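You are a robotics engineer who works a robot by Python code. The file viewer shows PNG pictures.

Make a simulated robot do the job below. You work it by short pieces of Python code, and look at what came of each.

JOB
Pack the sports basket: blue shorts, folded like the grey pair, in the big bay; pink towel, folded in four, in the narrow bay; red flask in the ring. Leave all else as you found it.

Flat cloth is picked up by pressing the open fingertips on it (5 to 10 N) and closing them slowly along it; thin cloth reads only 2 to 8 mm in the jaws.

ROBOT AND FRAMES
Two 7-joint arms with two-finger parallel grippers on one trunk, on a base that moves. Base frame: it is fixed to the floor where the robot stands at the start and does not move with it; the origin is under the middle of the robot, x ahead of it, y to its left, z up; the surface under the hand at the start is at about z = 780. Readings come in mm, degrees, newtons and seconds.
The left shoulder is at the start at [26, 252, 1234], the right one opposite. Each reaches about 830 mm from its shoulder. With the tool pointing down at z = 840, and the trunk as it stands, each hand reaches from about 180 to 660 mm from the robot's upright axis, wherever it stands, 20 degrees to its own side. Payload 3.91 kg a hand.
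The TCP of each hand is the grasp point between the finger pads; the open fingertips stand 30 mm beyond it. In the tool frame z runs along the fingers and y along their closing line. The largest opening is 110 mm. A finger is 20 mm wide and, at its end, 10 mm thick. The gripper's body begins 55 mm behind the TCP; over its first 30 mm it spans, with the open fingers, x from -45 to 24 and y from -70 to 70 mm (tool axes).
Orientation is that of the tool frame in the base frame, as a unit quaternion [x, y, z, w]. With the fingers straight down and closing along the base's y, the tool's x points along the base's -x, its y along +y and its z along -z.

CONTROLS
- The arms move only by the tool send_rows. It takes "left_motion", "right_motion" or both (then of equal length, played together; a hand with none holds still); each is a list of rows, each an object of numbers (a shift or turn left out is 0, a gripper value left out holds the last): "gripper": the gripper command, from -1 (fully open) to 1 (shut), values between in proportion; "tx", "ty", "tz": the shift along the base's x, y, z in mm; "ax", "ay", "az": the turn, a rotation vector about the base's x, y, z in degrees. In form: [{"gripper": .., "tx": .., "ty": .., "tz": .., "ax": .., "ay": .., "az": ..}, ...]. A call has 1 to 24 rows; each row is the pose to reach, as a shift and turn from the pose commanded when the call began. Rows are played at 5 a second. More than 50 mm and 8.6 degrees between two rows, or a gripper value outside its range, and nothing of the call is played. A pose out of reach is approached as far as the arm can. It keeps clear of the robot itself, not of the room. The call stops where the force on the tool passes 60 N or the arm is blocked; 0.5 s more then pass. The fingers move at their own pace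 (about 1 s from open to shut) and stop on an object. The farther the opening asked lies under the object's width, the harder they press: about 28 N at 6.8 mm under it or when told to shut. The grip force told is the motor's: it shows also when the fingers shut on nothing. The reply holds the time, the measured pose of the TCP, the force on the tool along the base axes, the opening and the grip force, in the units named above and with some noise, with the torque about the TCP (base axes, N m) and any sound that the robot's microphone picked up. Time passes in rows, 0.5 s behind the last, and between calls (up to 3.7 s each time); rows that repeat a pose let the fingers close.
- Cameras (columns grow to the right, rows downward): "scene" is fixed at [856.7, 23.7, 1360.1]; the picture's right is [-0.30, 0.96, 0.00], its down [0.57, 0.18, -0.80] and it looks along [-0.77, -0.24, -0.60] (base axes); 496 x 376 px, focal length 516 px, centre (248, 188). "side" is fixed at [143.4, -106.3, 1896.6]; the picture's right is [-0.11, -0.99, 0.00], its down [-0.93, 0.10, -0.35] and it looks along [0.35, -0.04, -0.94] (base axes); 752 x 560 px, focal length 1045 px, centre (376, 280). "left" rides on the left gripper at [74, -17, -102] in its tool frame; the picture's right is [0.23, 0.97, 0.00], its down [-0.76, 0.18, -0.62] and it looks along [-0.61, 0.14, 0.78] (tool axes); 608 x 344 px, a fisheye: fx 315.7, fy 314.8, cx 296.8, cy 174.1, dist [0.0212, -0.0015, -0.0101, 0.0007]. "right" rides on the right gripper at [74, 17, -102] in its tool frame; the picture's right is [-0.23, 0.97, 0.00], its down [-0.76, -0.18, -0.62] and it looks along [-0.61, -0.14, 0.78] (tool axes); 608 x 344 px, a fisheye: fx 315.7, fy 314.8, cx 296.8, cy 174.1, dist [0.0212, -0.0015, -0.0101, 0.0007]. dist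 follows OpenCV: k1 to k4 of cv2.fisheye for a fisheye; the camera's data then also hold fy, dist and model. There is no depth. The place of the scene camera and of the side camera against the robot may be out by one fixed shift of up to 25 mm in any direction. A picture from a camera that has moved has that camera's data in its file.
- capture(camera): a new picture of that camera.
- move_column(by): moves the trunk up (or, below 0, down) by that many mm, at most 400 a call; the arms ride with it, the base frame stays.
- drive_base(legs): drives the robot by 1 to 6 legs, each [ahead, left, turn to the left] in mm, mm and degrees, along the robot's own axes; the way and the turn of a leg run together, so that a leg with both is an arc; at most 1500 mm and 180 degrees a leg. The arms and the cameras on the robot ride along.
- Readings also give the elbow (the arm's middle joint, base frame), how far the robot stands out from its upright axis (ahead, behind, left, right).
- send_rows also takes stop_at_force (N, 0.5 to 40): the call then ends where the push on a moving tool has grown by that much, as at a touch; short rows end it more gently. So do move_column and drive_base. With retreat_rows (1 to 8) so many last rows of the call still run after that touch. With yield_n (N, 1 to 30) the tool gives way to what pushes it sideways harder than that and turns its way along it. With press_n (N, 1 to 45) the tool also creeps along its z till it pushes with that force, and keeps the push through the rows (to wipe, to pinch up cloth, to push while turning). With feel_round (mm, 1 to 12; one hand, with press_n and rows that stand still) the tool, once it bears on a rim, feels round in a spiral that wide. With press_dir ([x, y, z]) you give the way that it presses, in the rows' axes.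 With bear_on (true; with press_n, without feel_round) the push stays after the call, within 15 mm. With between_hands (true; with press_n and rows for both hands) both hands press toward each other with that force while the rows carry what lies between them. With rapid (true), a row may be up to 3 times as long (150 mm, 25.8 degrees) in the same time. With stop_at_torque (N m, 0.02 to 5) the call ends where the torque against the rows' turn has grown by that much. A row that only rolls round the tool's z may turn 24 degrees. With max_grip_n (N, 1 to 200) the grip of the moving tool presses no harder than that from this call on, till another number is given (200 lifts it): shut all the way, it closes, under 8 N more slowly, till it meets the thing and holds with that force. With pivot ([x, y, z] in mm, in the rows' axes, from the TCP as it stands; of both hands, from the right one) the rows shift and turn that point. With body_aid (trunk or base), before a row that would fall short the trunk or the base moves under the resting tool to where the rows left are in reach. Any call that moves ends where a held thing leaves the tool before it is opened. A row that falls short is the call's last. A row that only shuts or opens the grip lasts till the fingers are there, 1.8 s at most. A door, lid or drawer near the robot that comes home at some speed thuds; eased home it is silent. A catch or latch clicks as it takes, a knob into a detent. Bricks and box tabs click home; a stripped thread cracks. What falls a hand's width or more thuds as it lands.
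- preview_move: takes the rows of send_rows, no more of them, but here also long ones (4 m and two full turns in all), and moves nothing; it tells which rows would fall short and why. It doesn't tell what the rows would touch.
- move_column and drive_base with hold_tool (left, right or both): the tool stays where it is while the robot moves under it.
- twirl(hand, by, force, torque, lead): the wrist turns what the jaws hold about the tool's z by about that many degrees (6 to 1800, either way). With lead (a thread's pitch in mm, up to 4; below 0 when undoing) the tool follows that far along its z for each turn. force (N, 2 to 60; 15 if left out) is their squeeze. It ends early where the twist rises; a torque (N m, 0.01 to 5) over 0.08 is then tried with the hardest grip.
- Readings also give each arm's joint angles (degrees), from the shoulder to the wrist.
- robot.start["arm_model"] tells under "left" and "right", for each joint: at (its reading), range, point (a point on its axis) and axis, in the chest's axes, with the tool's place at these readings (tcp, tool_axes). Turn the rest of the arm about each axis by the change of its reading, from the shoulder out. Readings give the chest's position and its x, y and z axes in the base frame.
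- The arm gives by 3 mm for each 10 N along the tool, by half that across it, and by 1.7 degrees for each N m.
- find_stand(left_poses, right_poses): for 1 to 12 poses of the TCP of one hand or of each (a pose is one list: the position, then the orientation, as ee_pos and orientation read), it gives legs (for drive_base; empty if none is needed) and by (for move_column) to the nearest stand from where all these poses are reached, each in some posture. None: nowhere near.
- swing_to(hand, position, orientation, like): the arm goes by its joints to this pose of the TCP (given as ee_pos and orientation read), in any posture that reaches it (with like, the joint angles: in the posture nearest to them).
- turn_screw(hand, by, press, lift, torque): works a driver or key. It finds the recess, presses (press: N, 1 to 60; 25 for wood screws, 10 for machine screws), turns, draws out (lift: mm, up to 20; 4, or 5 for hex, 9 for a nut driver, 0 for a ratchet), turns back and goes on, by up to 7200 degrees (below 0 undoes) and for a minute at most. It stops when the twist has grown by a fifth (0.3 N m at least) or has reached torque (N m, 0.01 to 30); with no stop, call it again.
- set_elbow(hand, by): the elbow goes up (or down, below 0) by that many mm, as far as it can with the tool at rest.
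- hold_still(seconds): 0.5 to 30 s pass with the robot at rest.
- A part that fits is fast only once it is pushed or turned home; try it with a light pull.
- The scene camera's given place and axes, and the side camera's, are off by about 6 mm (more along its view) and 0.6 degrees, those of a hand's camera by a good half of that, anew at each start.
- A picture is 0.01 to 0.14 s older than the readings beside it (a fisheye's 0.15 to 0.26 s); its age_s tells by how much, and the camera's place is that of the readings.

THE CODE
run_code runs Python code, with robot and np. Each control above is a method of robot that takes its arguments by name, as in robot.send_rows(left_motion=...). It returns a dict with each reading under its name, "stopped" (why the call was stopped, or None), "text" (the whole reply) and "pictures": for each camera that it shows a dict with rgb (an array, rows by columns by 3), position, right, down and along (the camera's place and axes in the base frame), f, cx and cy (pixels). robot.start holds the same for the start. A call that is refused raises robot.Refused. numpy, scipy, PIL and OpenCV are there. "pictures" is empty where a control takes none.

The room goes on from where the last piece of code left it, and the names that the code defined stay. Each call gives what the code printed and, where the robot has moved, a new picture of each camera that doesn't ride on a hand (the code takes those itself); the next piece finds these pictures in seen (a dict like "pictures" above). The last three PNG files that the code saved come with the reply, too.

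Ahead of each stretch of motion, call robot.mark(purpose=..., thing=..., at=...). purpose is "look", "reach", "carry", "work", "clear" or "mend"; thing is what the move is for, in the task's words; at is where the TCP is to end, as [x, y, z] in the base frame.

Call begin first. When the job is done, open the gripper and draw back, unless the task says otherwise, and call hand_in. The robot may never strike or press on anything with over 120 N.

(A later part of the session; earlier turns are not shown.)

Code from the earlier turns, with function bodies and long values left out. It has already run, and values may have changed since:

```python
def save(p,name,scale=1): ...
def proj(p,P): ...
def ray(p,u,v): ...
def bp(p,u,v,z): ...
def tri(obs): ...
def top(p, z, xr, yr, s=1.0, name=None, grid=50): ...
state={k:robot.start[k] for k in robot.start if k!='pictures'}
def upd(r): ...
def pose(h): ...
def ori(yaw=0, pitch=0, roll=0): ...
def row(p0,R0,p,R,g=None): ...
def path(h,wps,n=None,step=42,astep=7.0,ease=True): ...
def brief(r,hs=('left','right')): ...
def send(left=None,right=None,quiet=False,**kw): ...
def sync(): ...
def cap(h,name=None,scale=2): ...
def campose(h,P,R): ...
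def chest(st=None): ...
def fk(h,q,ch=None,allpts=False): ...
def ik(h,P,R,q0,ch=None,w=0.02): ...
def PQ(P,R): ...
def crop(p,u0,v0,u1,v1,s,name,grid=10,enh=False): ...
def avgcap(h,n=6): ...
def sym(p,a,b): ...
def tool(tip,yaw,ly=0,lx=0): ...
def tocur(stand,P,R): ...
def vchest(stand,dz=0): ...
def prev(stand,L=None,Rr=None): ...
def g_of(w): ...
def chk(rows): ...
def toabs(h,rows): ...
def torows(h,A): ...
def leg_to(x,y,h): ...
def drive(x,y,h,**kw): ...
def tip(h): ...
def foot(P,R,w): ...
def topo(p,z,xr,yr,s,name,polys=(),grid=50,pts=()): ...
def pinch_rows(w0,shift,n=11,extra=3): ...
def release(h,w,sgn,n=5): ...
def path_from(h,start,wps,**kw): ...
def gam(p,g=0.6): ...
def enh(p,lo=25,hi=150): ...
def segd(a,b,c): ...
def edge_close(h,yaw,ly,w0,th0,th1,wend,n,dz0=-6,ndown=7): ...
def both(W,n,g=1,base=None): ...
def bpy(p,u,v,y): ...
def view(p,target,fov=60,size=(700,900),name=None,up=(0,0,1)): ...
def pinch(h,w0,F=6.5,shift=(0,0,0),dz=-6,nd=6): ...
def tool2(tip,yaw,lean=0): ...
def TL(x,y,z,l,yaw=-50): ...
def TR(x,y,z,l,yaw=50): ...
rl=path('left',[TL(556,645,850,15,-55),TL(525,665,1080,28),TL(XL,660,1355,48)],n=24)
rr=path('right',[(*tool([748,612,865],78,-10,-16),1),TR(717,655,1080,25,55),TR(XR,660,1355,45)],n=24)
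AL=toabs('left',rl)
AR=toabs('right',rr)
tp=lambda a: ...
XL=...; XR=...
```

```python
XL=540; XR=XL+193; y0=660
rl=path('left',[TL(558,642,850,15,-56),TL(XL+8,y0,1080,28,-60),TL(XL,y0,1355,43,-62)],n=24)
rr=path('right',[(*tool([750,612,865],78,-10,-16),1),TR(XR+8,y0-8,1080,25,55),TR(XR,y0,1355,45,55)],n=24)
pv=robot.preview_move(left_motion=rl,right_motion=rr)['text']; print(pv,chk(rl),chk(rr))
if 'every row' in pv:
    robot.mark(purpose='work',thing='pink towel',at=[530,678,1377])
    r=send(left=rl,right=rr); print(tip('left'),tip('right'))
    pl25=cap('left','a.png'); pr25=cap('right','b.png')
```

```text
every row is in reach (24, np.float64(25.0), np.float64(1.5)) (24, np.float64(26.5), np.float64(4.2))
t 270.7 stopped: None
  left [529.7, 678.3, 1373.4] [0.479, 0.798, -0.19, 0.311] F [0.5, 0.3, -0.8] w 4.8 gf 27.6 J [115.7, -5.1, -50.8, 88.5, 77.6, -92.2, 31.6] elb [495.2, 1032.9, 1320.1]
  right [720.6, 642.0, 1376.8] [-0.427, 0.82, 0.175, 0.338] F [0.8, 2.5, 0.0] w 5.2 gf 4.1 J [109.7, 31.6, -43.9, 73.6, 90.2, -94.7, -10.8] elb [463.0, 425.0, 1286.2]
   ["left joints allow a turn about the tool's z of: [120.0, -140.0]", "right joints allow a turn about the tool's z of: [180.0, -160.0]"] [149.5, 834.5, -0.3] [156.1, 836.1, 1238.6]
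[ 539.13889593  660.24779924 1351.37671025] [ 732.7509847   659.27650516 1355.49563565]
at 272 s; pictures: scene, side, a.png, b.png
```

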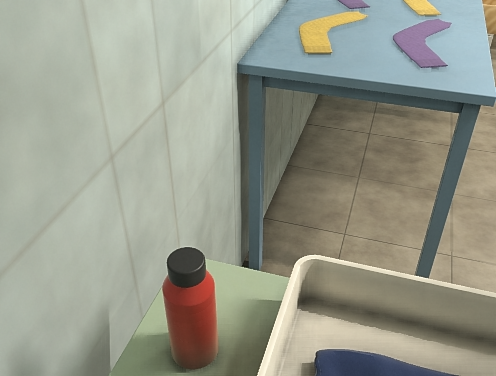

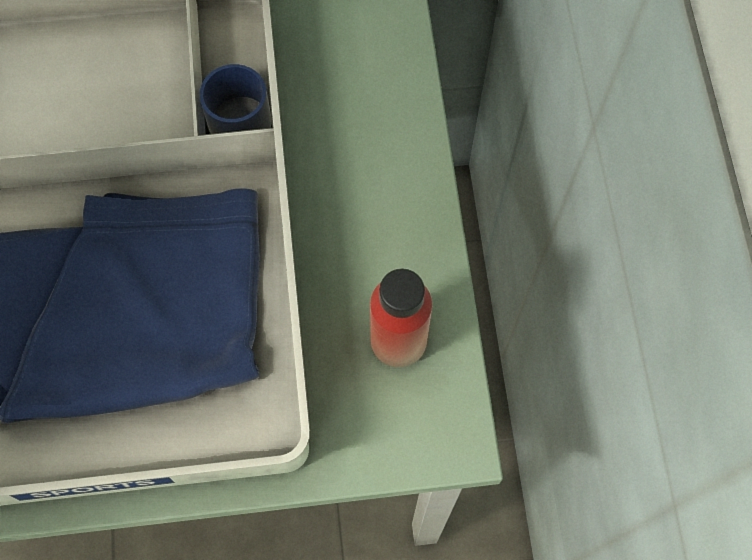

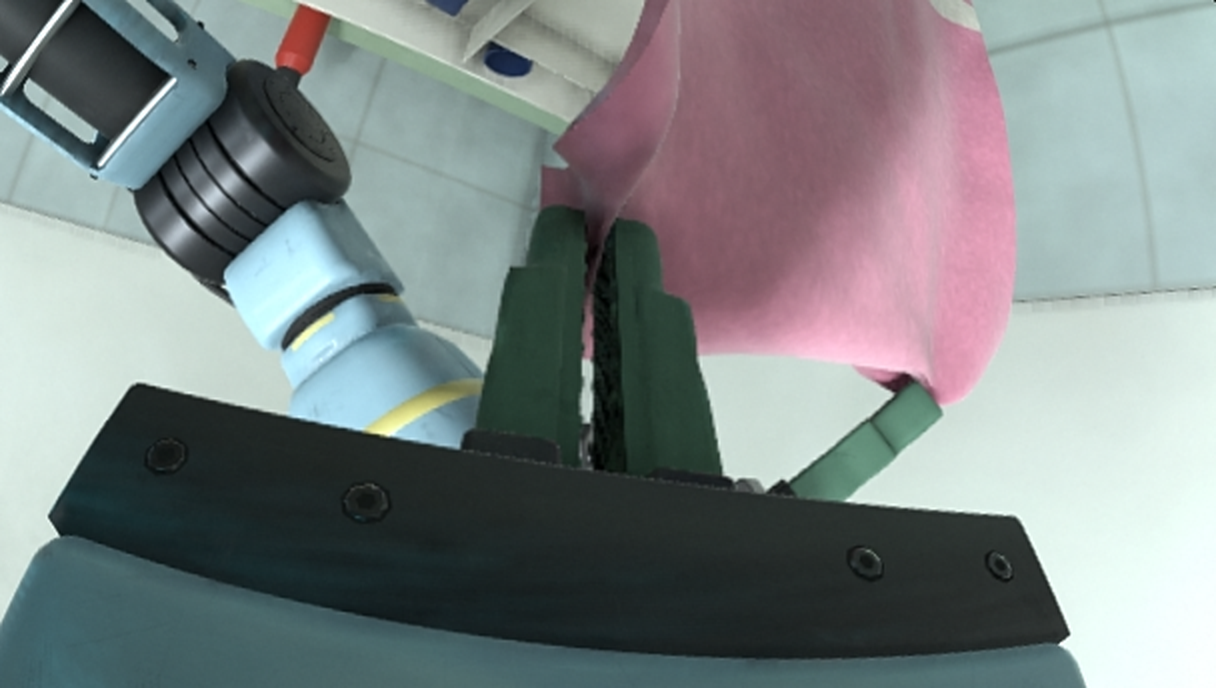

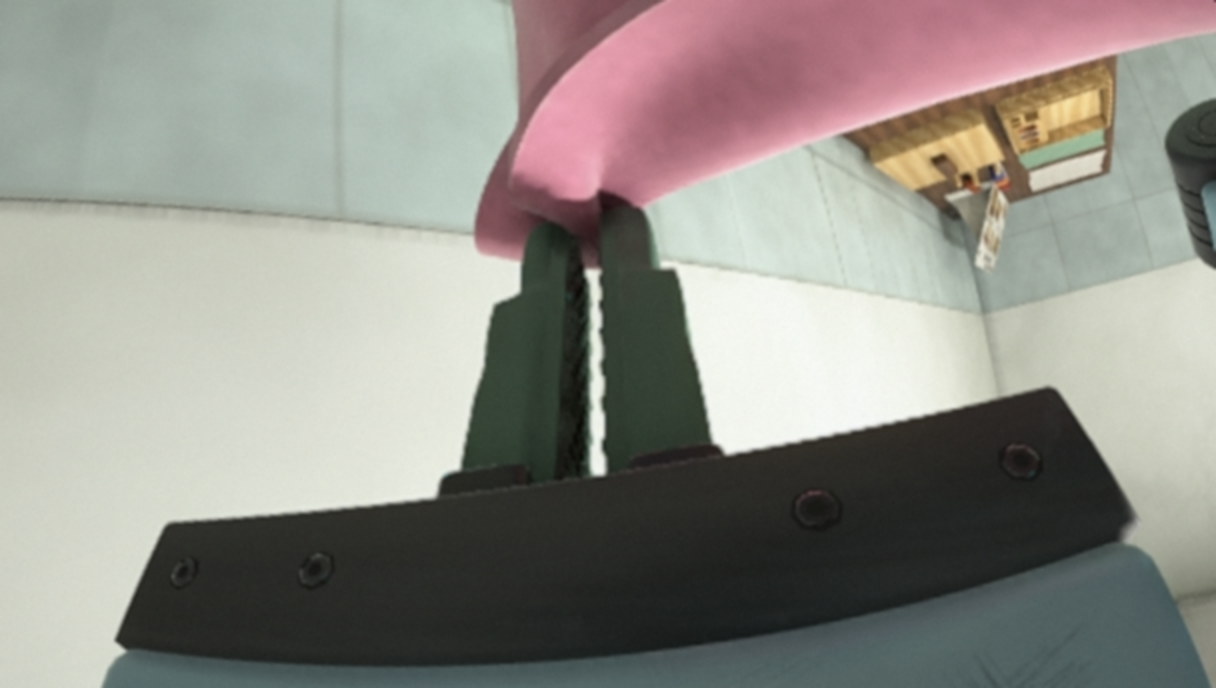

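```python
L=[TL(XL,668,1312,41,-62),TL(XL,740,1275,36,-62),TL(XL,870,1152,24,-60),TL(XL,995,1035,12,-56)]
Rr=[TR(XR,668,1312,44,55),TR(XR,740,1275,40,55),TR(XR,870,1152,35,55),TR(XR,995,1035,32,55)]
rl=path('left',L,n=22); rr=path('right',Rr,n=22)
pv=robot.preview_move(left_motion=rl,right_motion=rr)['text']; print(pv,chk(rl),chk(rr))
if 'every row' in pv:
    robot.mark(purpose='work',thing='pink towel',at=[536,1000,1064])
    r=send(left=rl,right=rr); print(tip('left'),tip('right'))
    pl25=cap('left','a.png'); pr25=cap('right','b.png')
```

```text
every row is in reach (22, np.float64(25.5), np.float64(1.7)) (22, np.float64(26.3), np.float64(1.1))
t 280.2 stopped: None
  left [536.1, 1001.1, 1061.2] [0.466, 0.879, -0.05, 0.089] F [0.6, -0.1, -0.6] w 4.8 gf 27.7 J [82.7, 47.0, -62.7, 126.6, 81.3, -96.4, 19.2] elb [413.9, 1311.0, 1156.8]
  right [723.6, 980.9, 1060.4] [-0.446, 0.852, 0.126, 0.244] F [0.2, 1.9, 0.0] w 5.2 gf 4.2 J [91.0, -6.4, -69.6, 60.0, 64.0, -70.0, 6.3] elb [496.1, 646.0, 1170.1]
   ["left joints allow a turn about the tool's z of: [190.0, -150.0]", "right joints allow a turn about the tool's z of: [180.0, -180.0]"] [149.5, 834.5, -0.3] [156.3, 836.0, 1238.2]
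[ 539.39514166  995.9756771  1031.82512372] [ 732.69940894  993.86755153 1034.92367051]
at 281 s; pictures: scene, side, a.png, b.png
```

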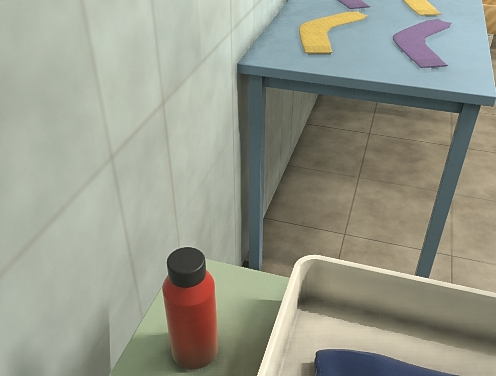

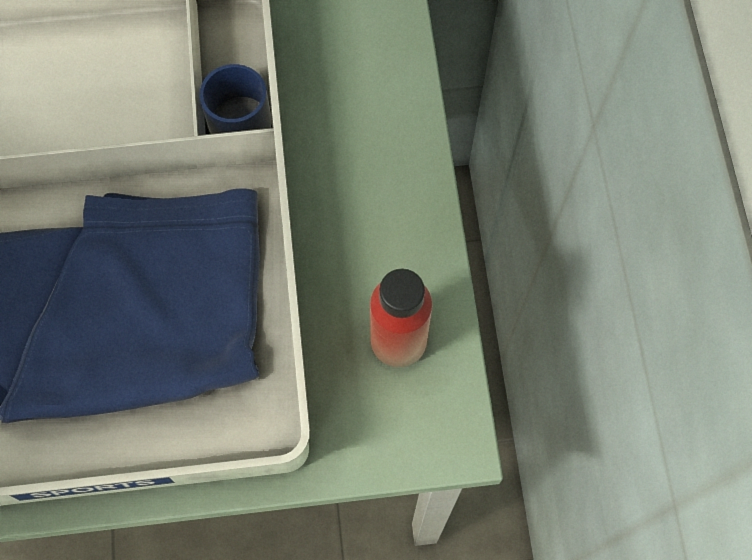

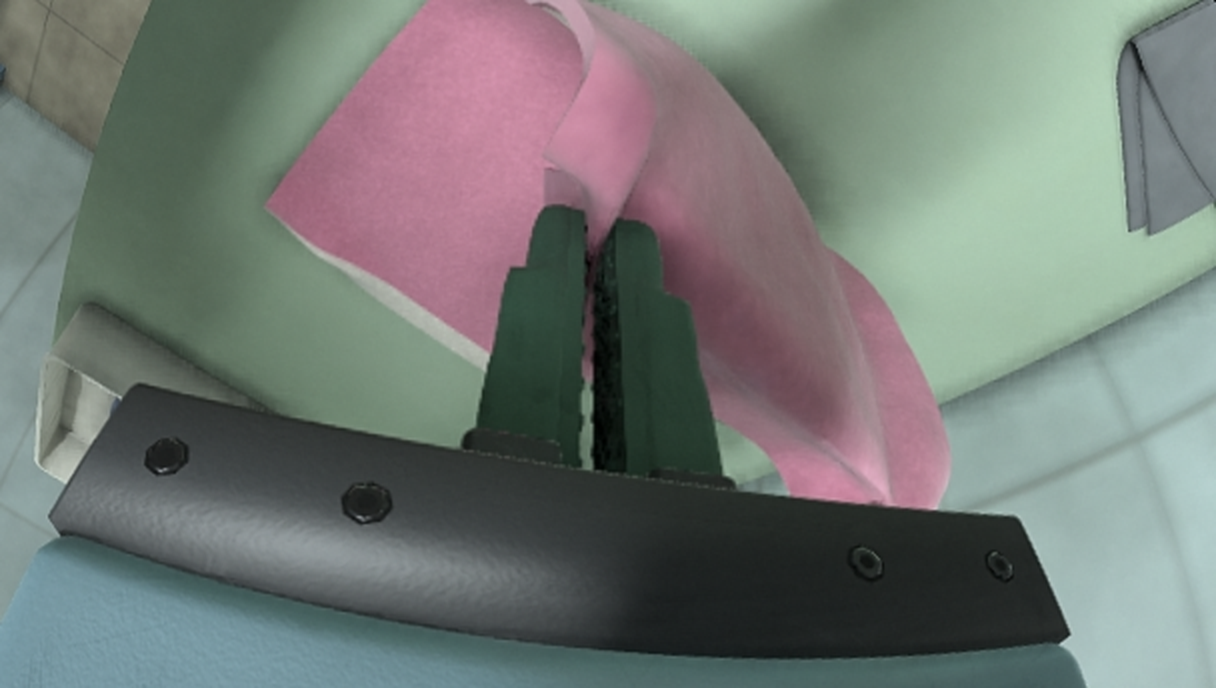

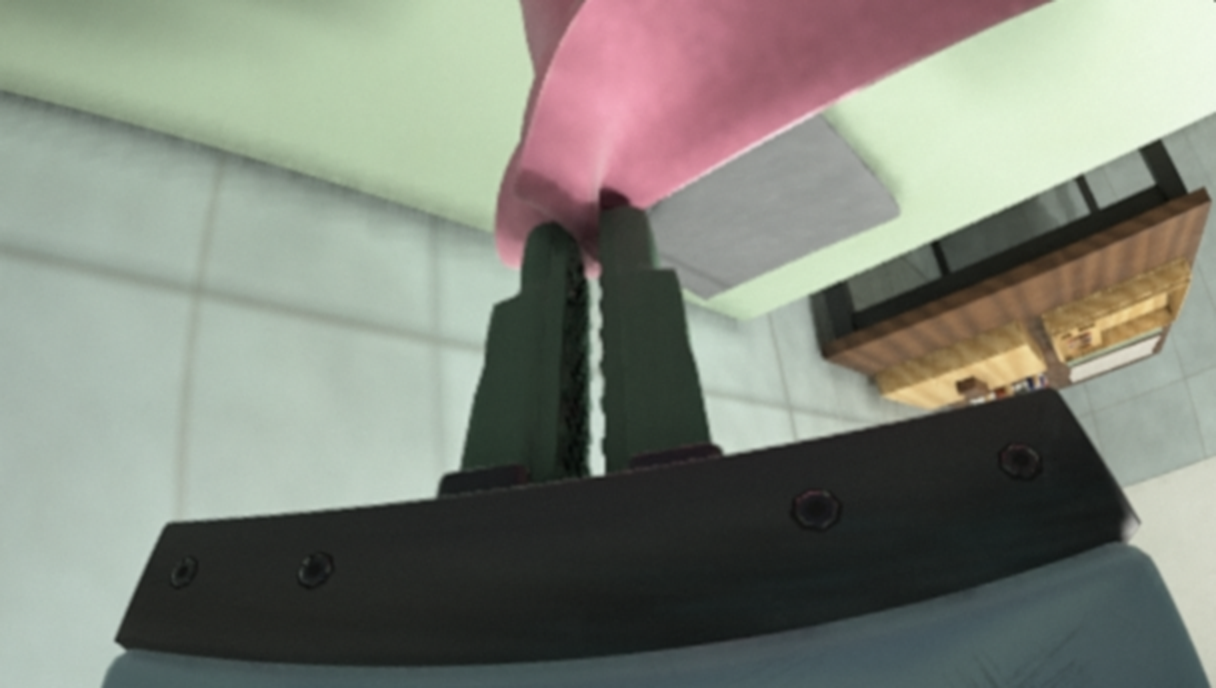

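```python
pl25=avgcap('left',4)
topo(pl25,787,(400,900),(600,1100),2,'a.png'); crop(pl25,110,0,330,200,5,'b.png',enh=True)
```

```text
at 281 s; pictures: a.png, b.png
```

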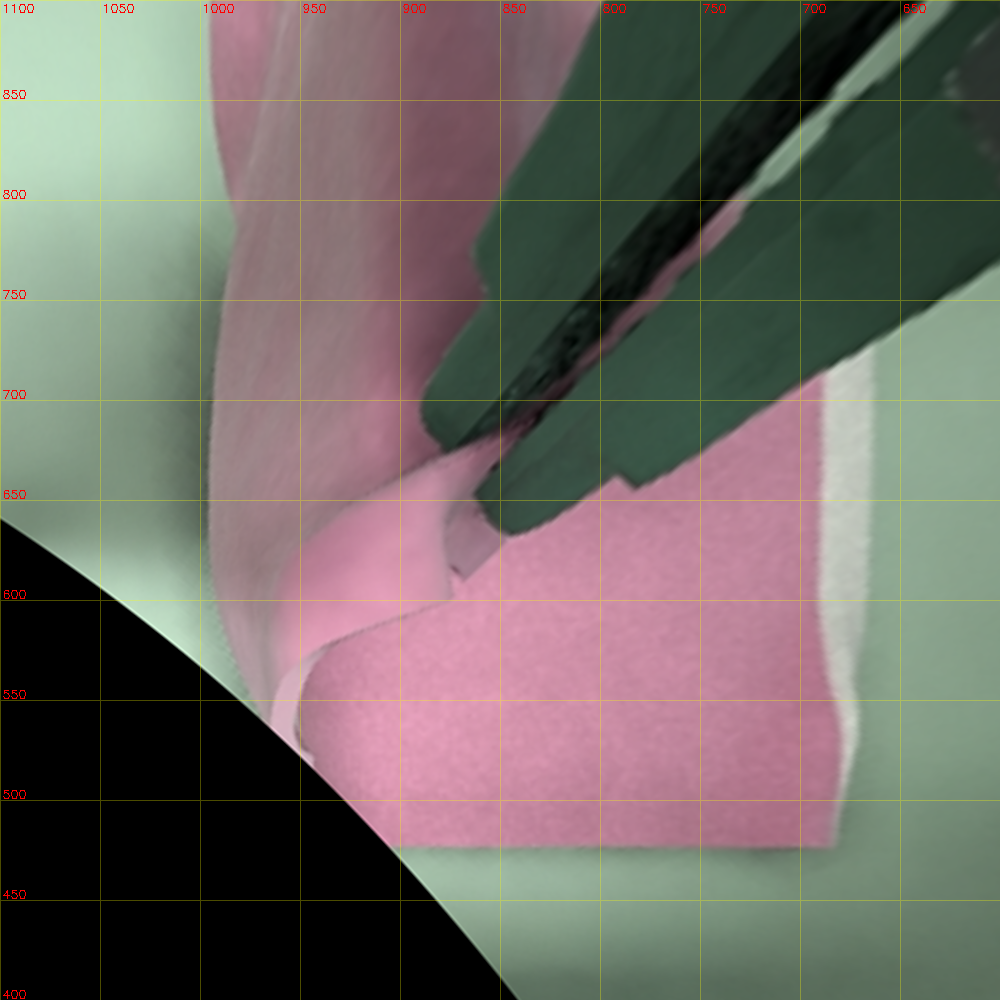

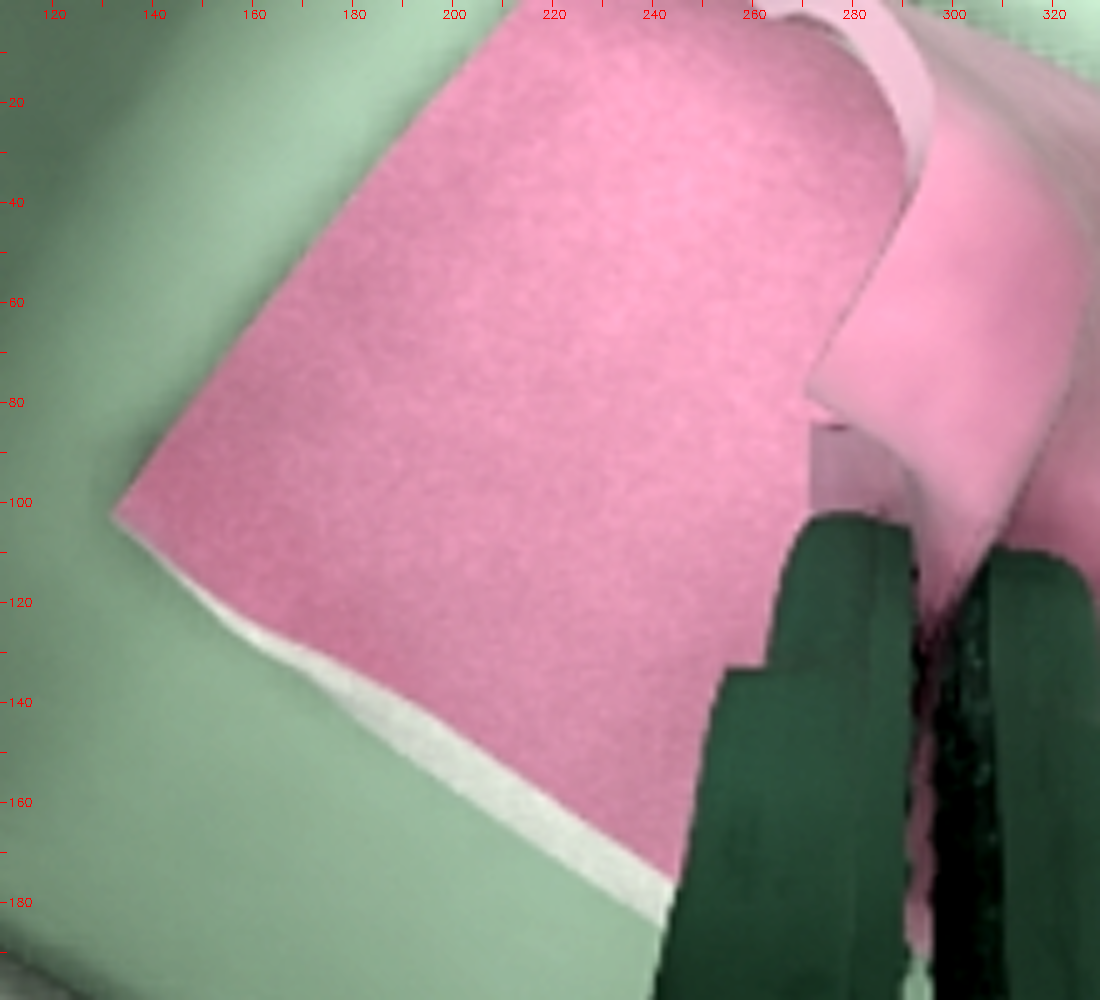

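```python
def T3(x,y,z,yaw,ly,lx): return (*tool([x,y,z],yaw,ly,lx),1)
L=[TL(535,900,985,12,-54),T3(532,790,905,-50,18,-5),T3(530,715,850,-47,24,0)]
Rr=[TR(731,900,985,26,53),T3(729,790,905,50,0,-18),T3(727,715,850,47,20,-16)]
rl=path('left',L,n=15); rr=path('right',Rr,n=15)
pv=robot.preview_move(left_motion=rl,right_motion=rr)['text']; print(pv,chk(rl),chk(rr))
if 'every row' in pv:
    robot.mark(purpose='work',thing='pink towel',at=[530,735,830])
    r=send(left=rl,right=rr); print(tip('left'),tip('right'))
    pl26=cap('left','a.png'); pr26=cap('right','b.png')
```

```text
every row is in reach (15, np.float64(24.7), np.float64(2.4)) (15, np.float64(27.6), np.float64(4.4))
t 284.5 stopped: None
  left [530.1, 727.4, 874.2] [0.388, 0.898, -0.19, 0.082] F [1.5, 0.1, -0.2] w 4.4 gf 28.2 J [65.3, 7.4, -77.2, 91.7, 57.0, -73.2, 30.7] elb [443.1, 1099.9, 1032.0]
  right [718.4, 724.2, 877.1] [-0.368, 0.903, -0.213, 0.058] F [-2.2, -1.9, 0.8] w 5.2 gf 4.8 J [82.9, 10.3, -89.5, 66.8, 48.4, -88.5, 15.8] elb [484.1, 550.9, 1116.1]
   ["left joints allow a turn about the tool's z of: [210.0, -160.0]", "right joints allow a turn about the tool's z of: [170.0, -190.0]"] [149.5, 834.5, -0.3] [155.8, 836.3, 1238.8]
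[530.09495885 715.25107004 846.77002597] [726.24888642 713.93584536 850.02524956]
at 285 s; pictures: scene, side, a.png, b.png
```

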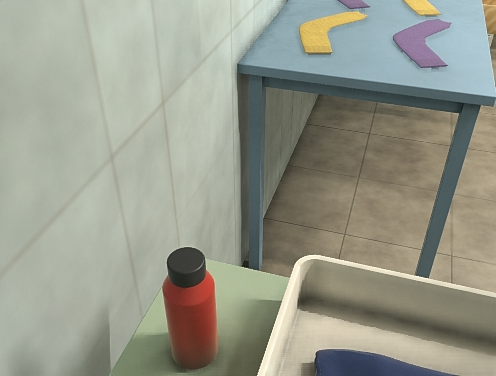

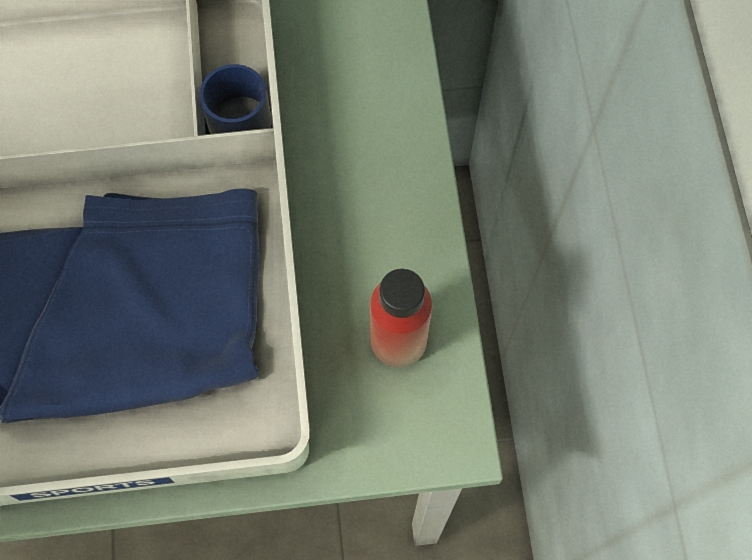

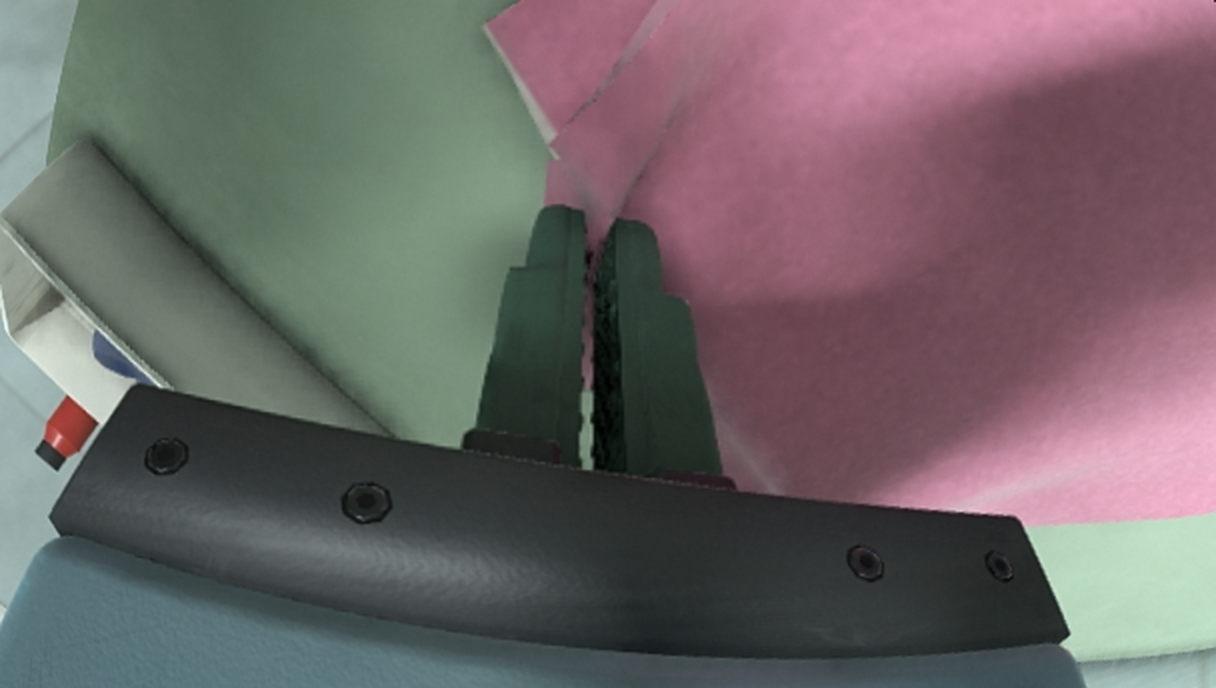

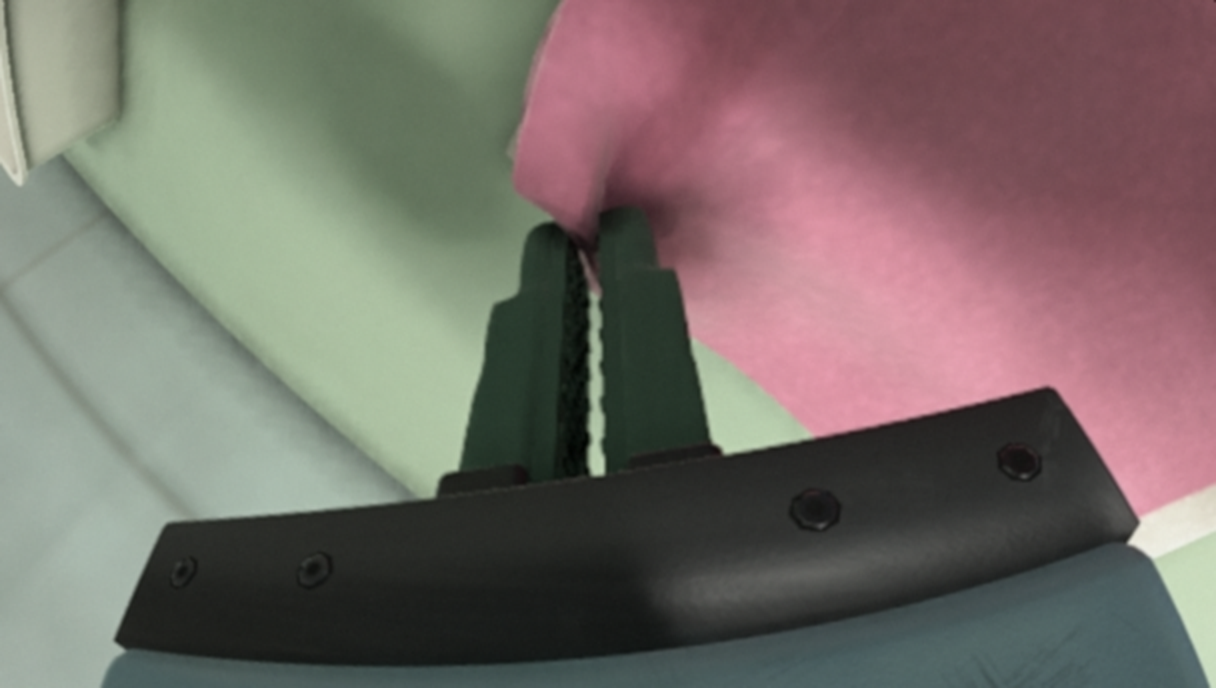

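```python
rl=path('left',[T3(531,718,801,-47,22,0)],n=5); rr=path('right',[T3(725,718,803,47,18,-14)],n=5)
r=send(left=rl,right=rr)
robot.mark(purpose='clear',thing='pink towel',at=[600,1000,1080])
AL=release('left',50,[-1,-1,0]); AR=release('right',50,[1,-1,0])
AL+=path_from('left',AL[-1],[(*tool([512,696,850],-50,18,0),g_of(60)),(*tool([615,990,1050],-90,0),g_of(100))],n=14)
AR+=path_from('right',AR[-1],[(*tool([742,696,850],50,14,-12),g_of(60)),(*tool([635,640,1050],90,0),g_of(100))],n=14)
rl=torows('left',AL); rr=torows('right',AR)
pv=robot.preview_move(left_motion=rl,right_motion=rr)['text']; print(pv,chk(rl),chk(rr))
if 'every row' in pv:
    r=send(left=rl,right=rr)
    pl27=avgcap('left',3); pr27=avgcap('right',3); save(pl27,'a.png',2)
    topo(pl27,789,(420,840),(600,1040),2.2,'b.png'); topo(pr27,789,(420,840),(600,1040),2.2,'c.png')
```

```text
t 286.0 stopped: None
  left [530.8, 729.4, 826.4] [0.391, 0.9, -0.176, 0.072] F [1.0, -0.3, 1.9] w 4.4 gf 27.5 J [63.4, 6.3, -80.3, 85.4, 55.7, -69.3, 27.8] elb [434.9, 1093.0, 1020.1]
  right [717.4, 726.3, 831.3] [-0.374, 0.906, -0.191, 0.05] F [-1.2, -1.8, 1.2] w 4.8 gf 4.4 J [79.1, 8.2, -89.4, 60.0, 47.8, -83.0, 13.2] elb [477.0, 564.0, 1093.0]
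   ["left joints allow a turn about the tool's z of: [210.0, -170.0]", "right joints allow a turn about the tool's z of: [180.0, -190.0]"] [149.5, 834.5, -0.3] [156.3, 836.2, 1238.1]
every row is in reach (19, np.float64(49.5), np.float64(3.9)) (19, np.float64(23.2), np.float64(4.2))
t 290.6 stopped: None
  left [614.4, 990.7, 1076.5] [0.705, 0.709, -0.001, -0.004] F [0.0, 0.0, -0.3] w 100.3 gf 0.0 J [97.4, 35.2, -75.5, 102.0, 87.2, -101.8, -23.4] elb [467.1, 1254.2, 1207.2]
  right [635.0, 638.6, 1080.1] [0.708, -0.706, 0.001, -0.001] F [-0.2, 0.7, -0.3] w 99.9 gf 0.0 J [96.7, 38.1, -73.6, 98.2, 85.7, -102.5, -32.0] elb [450.7, 399.1, 1204.9]
   ["left joints allow a turn about the tool's z of: [140.0, -190.0]", "right joints allow a turn about the tool's z of: [200.0, -140.0]"] [149.5, 834.5, -0.3] [156.7, 836.2, 1237.4]
at 291 s; pictures: scene, side, a.png, b.png, c.png
```

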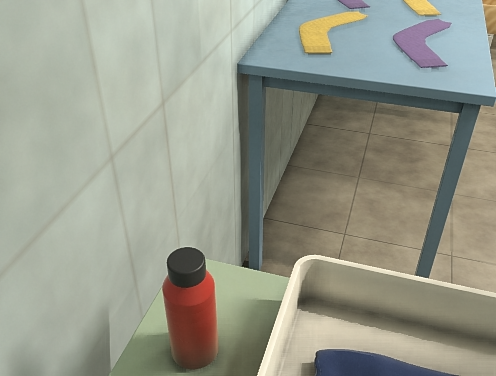

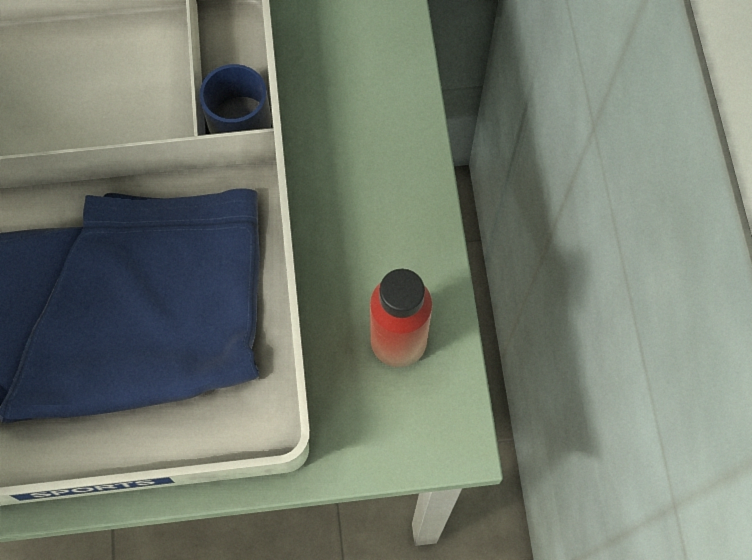

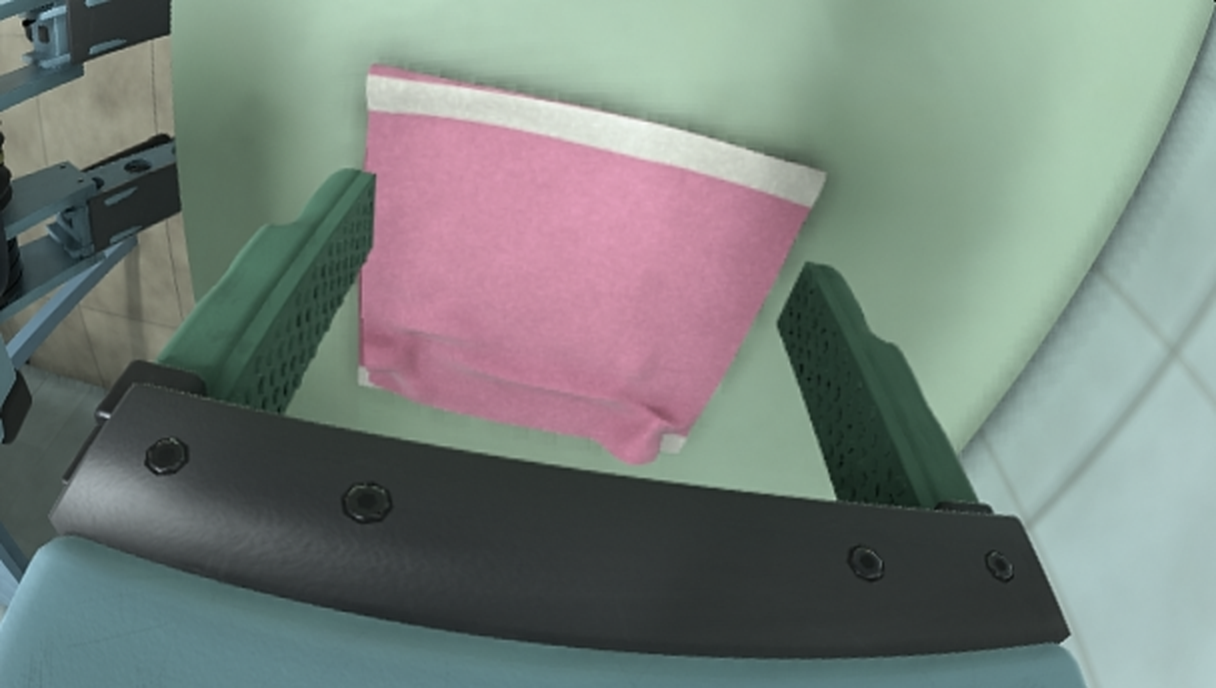

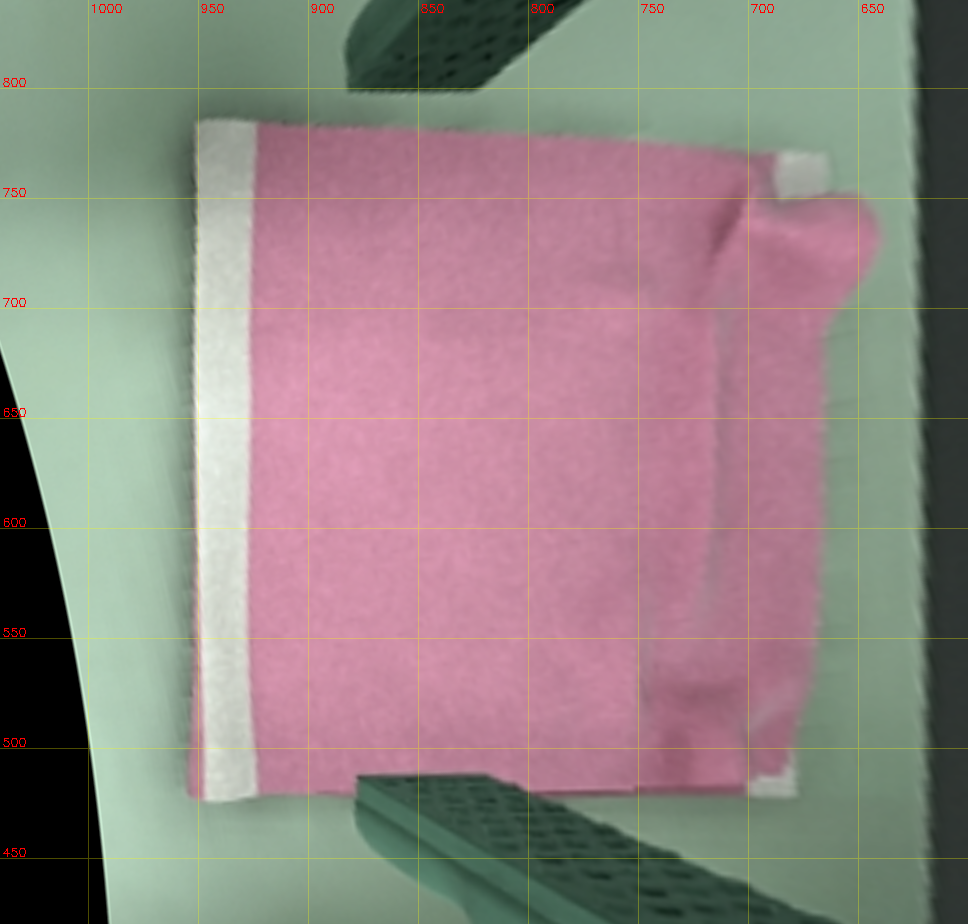

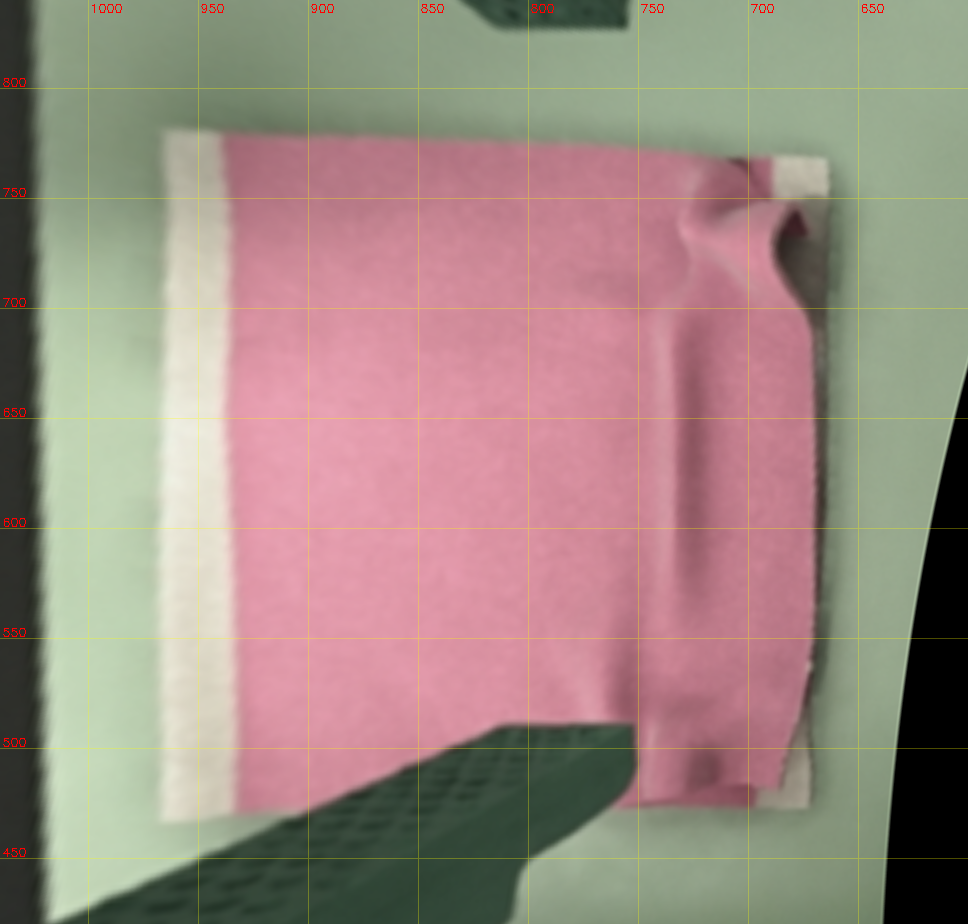

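```python
pl30=avgcap('left',4); pr30=avgcap('right',4)
topo(pl30,790,(400,860),(600,1020),2,'tl30.png')
topo(pr30,790,(400,860),(600,1020),2,'tr30.png')
```

```text
at 291 s; pictures: tl30.png, tr30.png
```

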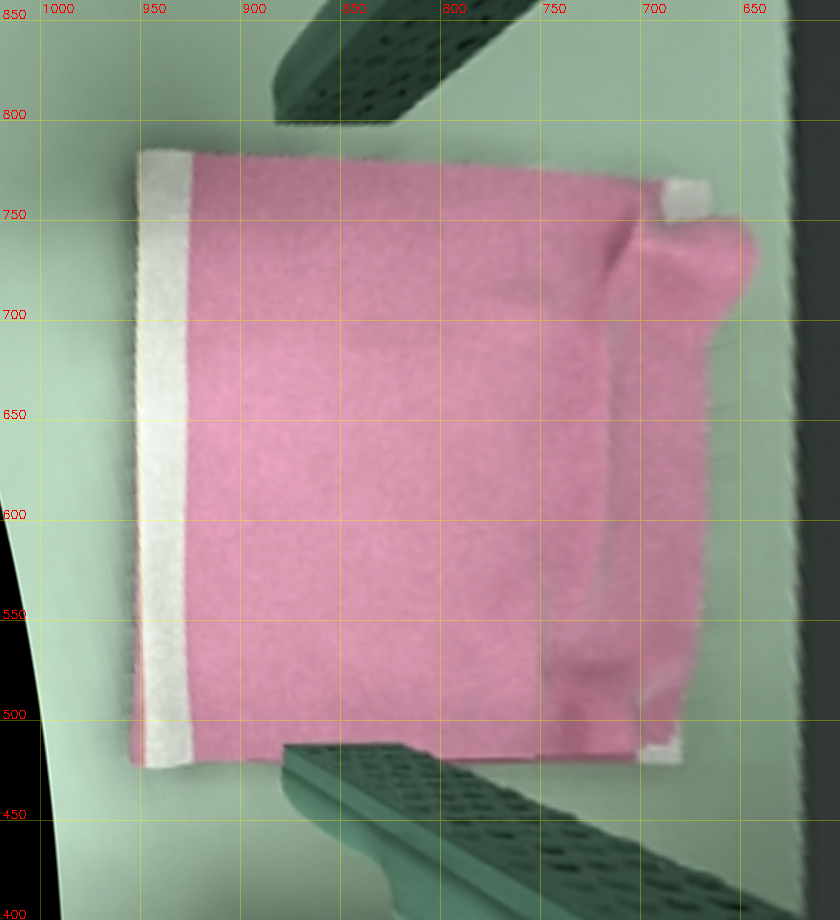

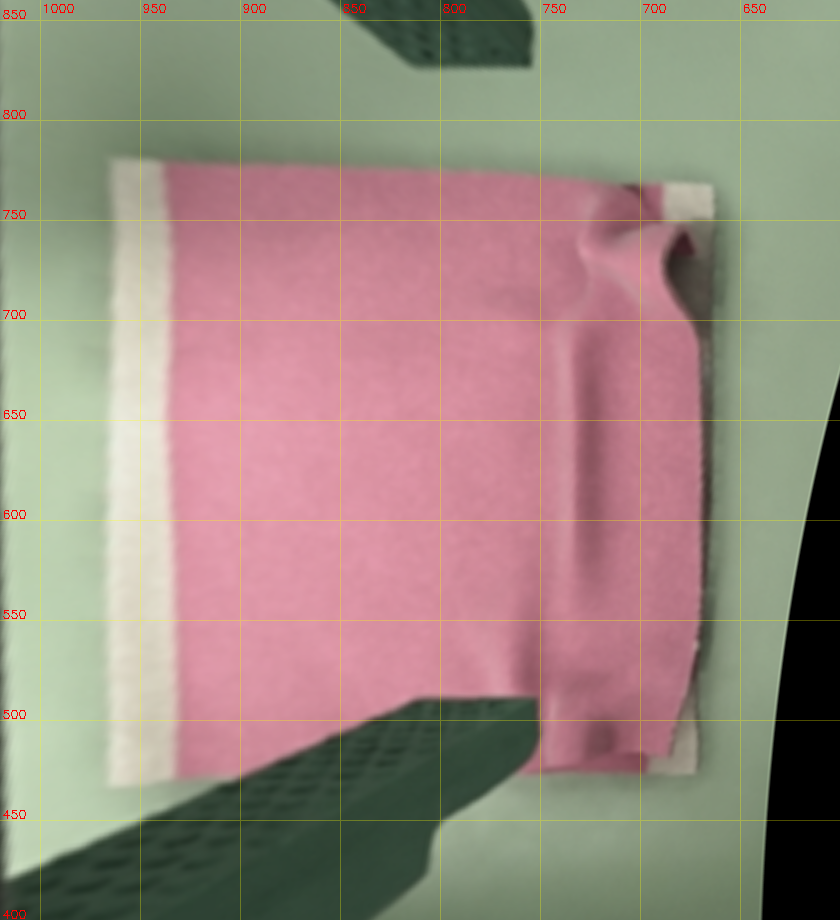

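```python
WL=[(*tool([629,918,802],-90),g_of(60))]; WR=[(*tool([622,702,803],90),g_of(60))]
L=path('left',WL,n=9); Rr=path('right',WR,n=9)
print(chk(L),chk(Rr))
print(robot.preview_move(left_motion=L,right_motion=Rr)['text'])
# check the basket stand
st=(240,245,0)
ch=vchest(st)
for (x,z,l) in [(905,1030,-15),(905,915,-15),(840,870,-15),(775,805,-15)]:
    for h,y,yaw in(('left',329,-90),('right',113,90)):
        P,R=tool([x,y,z],yaw,0,l)
        print(h,x,z,ik(h,P,R,state[h+'_joint angles'],ch))
print(prev(st,[tool([905,329,1030],-90,0,-15),tool([905,329,915],-90,0,-15),tool([775,329,805],-90,0,-15)],[tool([905,113,1030],90,0,-15),tool([905,113,915],90,0,-15),tool([775,113,805],90,0,-15)]))
```

```text
(9, np.float64(34.5), np.float64(0.0)) (9, np.float64(34.0), np.float64(0.0))
every row is in reach
left 905 1030 (array([101.4,   7.4, -82.6,  49.3,  73.7, -82.7, -48.1]), 0.0, 0.0)
right 905 1030 (array([ 99.8,  14.4, -79.9,  55.1,  72.1, -83.9, -49.9]), 0.0, 0.0)
left 905 915 (array([ 91.8,   5.2, -86.3,  43.9,  70.1, -71.9, -49. ]), 0.0, 0.0)
right 905 915 (array([ 90.4,  12.6, -83.3,  50.4,  68.2, -73. , -50.5]), 0.0, 0.0)
left 840 870 (array([ 86.2,  15. , -88. ,  67.6,  62.8, -72.6, -33.7]), 0.0, 0.0)
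right 840 870 (array([ 84.2,  21.8, -84.6,  72.1,  61.3, -73.3, -37. ]), 0.0, 0.0)
left 775 805 (array([ 78.6,  19.6, -90.9,  79.8,  53.9, -70.6, -23.1]), 0.0, 0.0)
right 775 805 (array([ 76.1,  26.6, -87.1,  83.9,  52.7, -70.9, -27.2]), 0.0, 0.0)
every row is in reach
at 291 s; pictures: scene, side
```

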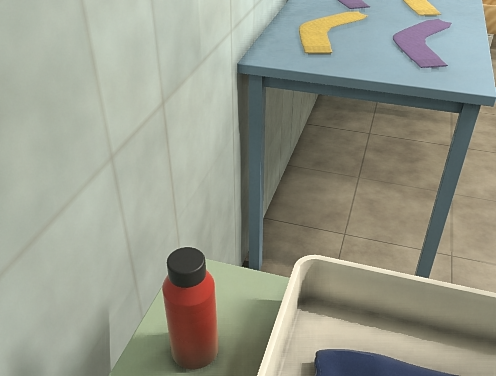

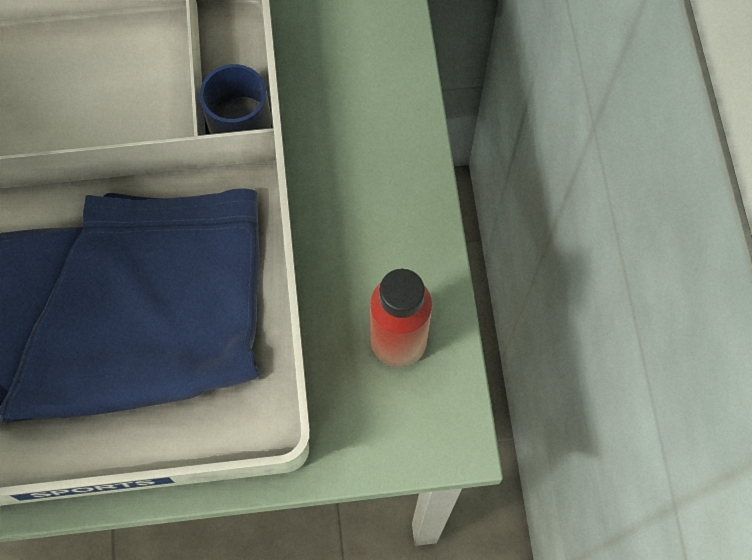

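```python
robot.mark(purpose='reach',thing='pink towel',at=[629,918,815])
send(L,Rr)
r=send(pinch('left',60),pinch('right',60),press_n=7,press_dir=[0,0,-1])
print(r['text'][:1500])
print(tip('left'),tip('right'))
pl31=cap('left','l.png'); pr31=cap('right','r.png')
```

```text
t 292.8 stopped: None
  left [628.3, 918.5, 828.0] [0.706, 0.708, -0.002, -0.004] F [-0.2, 0.1, -0.1] w 60.3 gf 0.0 J [77.1, 19.8, -88.1, 80.0, 66.6, -79.2, -27.4] elb [467.1, 1171.0, 1089.0]
  right [621.9, 701.4, 832.9] [0.708, -0.706, 0.001, -0.001] F [-0.2, 0.5, -0.1] w 59.9 gf 0.1 J [76.2, 27.4, -86.6, 86.2, 65.9, -79.2, -30.1] elb [447.9, 455.8, 1092.0]
   ["left joints allow a turn about the tool's z of: [150.0, -240.0]", "right joints allow a turn about the tool's z of: [250.0, -140.0]"] [149.5, 834.5, -0.3] [156.1, 836.4, 1238.2]
t 296.9 stopped: None
  left [628.7, 917.1, 819.0] [0.705, 0.709, 0.001, -0.002] F [0.4, 0.2, 7.3] w 9.6 gf 27.6 J [76.3, 19.1, -88.1, 78.5, 65.7, -78.3, -27.7] elb [465.9, 1167.1, 1084.0]
  right [622.1, 701.8, 820.6] [0.708, -0.706, 0.001, -0.001] F [-0.6, 0.5, 6.3] w 11.5 gf 27.9 J [75.2, 26.6, -86.7, 84.3, 65.1, -78.1, -31.0] elb [446.0, 460.1, 1085.9]
   ["left joints allow a turn about the tool's z of: [140.0, -240.0]", "right joints allow a turn about the tool's z of: [250.0, -140.0]"] [149.5, 834.5, -0.2] [155.4, 836.0, 1238.0]
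clock: 296.9
left_ee_pos: [628.7, 917.1, 819.0]
left_orientation: [0.705, 0.709, 0.001, -0.002]
left_force: [0.4, 0.2, 7.3]
left_mean force: [0.06, 0.19, 7.15]
left_ft_torque: [0.01, 0.04, 0.03]
left_grip_width: 9.6
left_finger_force: 27.6
left_joint angles: [76.3, 19.1, -88.1, 78.5, 65.7, -78.3, -27.7]
left_elbow: [465.9, 1167.1, 1084.0]
right_ee_pos: [622.1, 701.8, 820.6]
right_orientation: [0.708, -0.706, 0.001, -0.001]
right_force: [-0.6, 0.5, 6.3]
right_mean force: [-0.29, 0.21, 6.59]
right_ft_torque: [-0.05, 0.07, 0.02]
right_grip_width: 11.5
right_finger_force: 27.9
right_joint angles: [75.2, 26.6, -86.7, 84.3, 65.1, -78.1, -31.0]
right_elbow: [446.0, 460.1, 1085.9]
left joints allow a turn about the tool's z of: [140.0, -240.0]
right joints allow a turn about the tool's z of: [250.0, -140.0]
trunk travel left (down, up): [-486.0, 28.0]
robot x, y, heading: [149.5, 834.5, -0.2]
stands out: [530.0, 280.0, 400.0, 440.0]
chest position: [155.4, 836.0, 1238.0]
chest axes: [[0.9712, -0.0076, -0.2382], [0.0078, 1.0, 0.0], [0.2382, -0.0018, 0.9712]]
[628.65720763 917.22717675 789.00030009] [622.18486529 701.80012004 790.60012004]
at 297 s; pictures: scene, side, l.png, r.png
```

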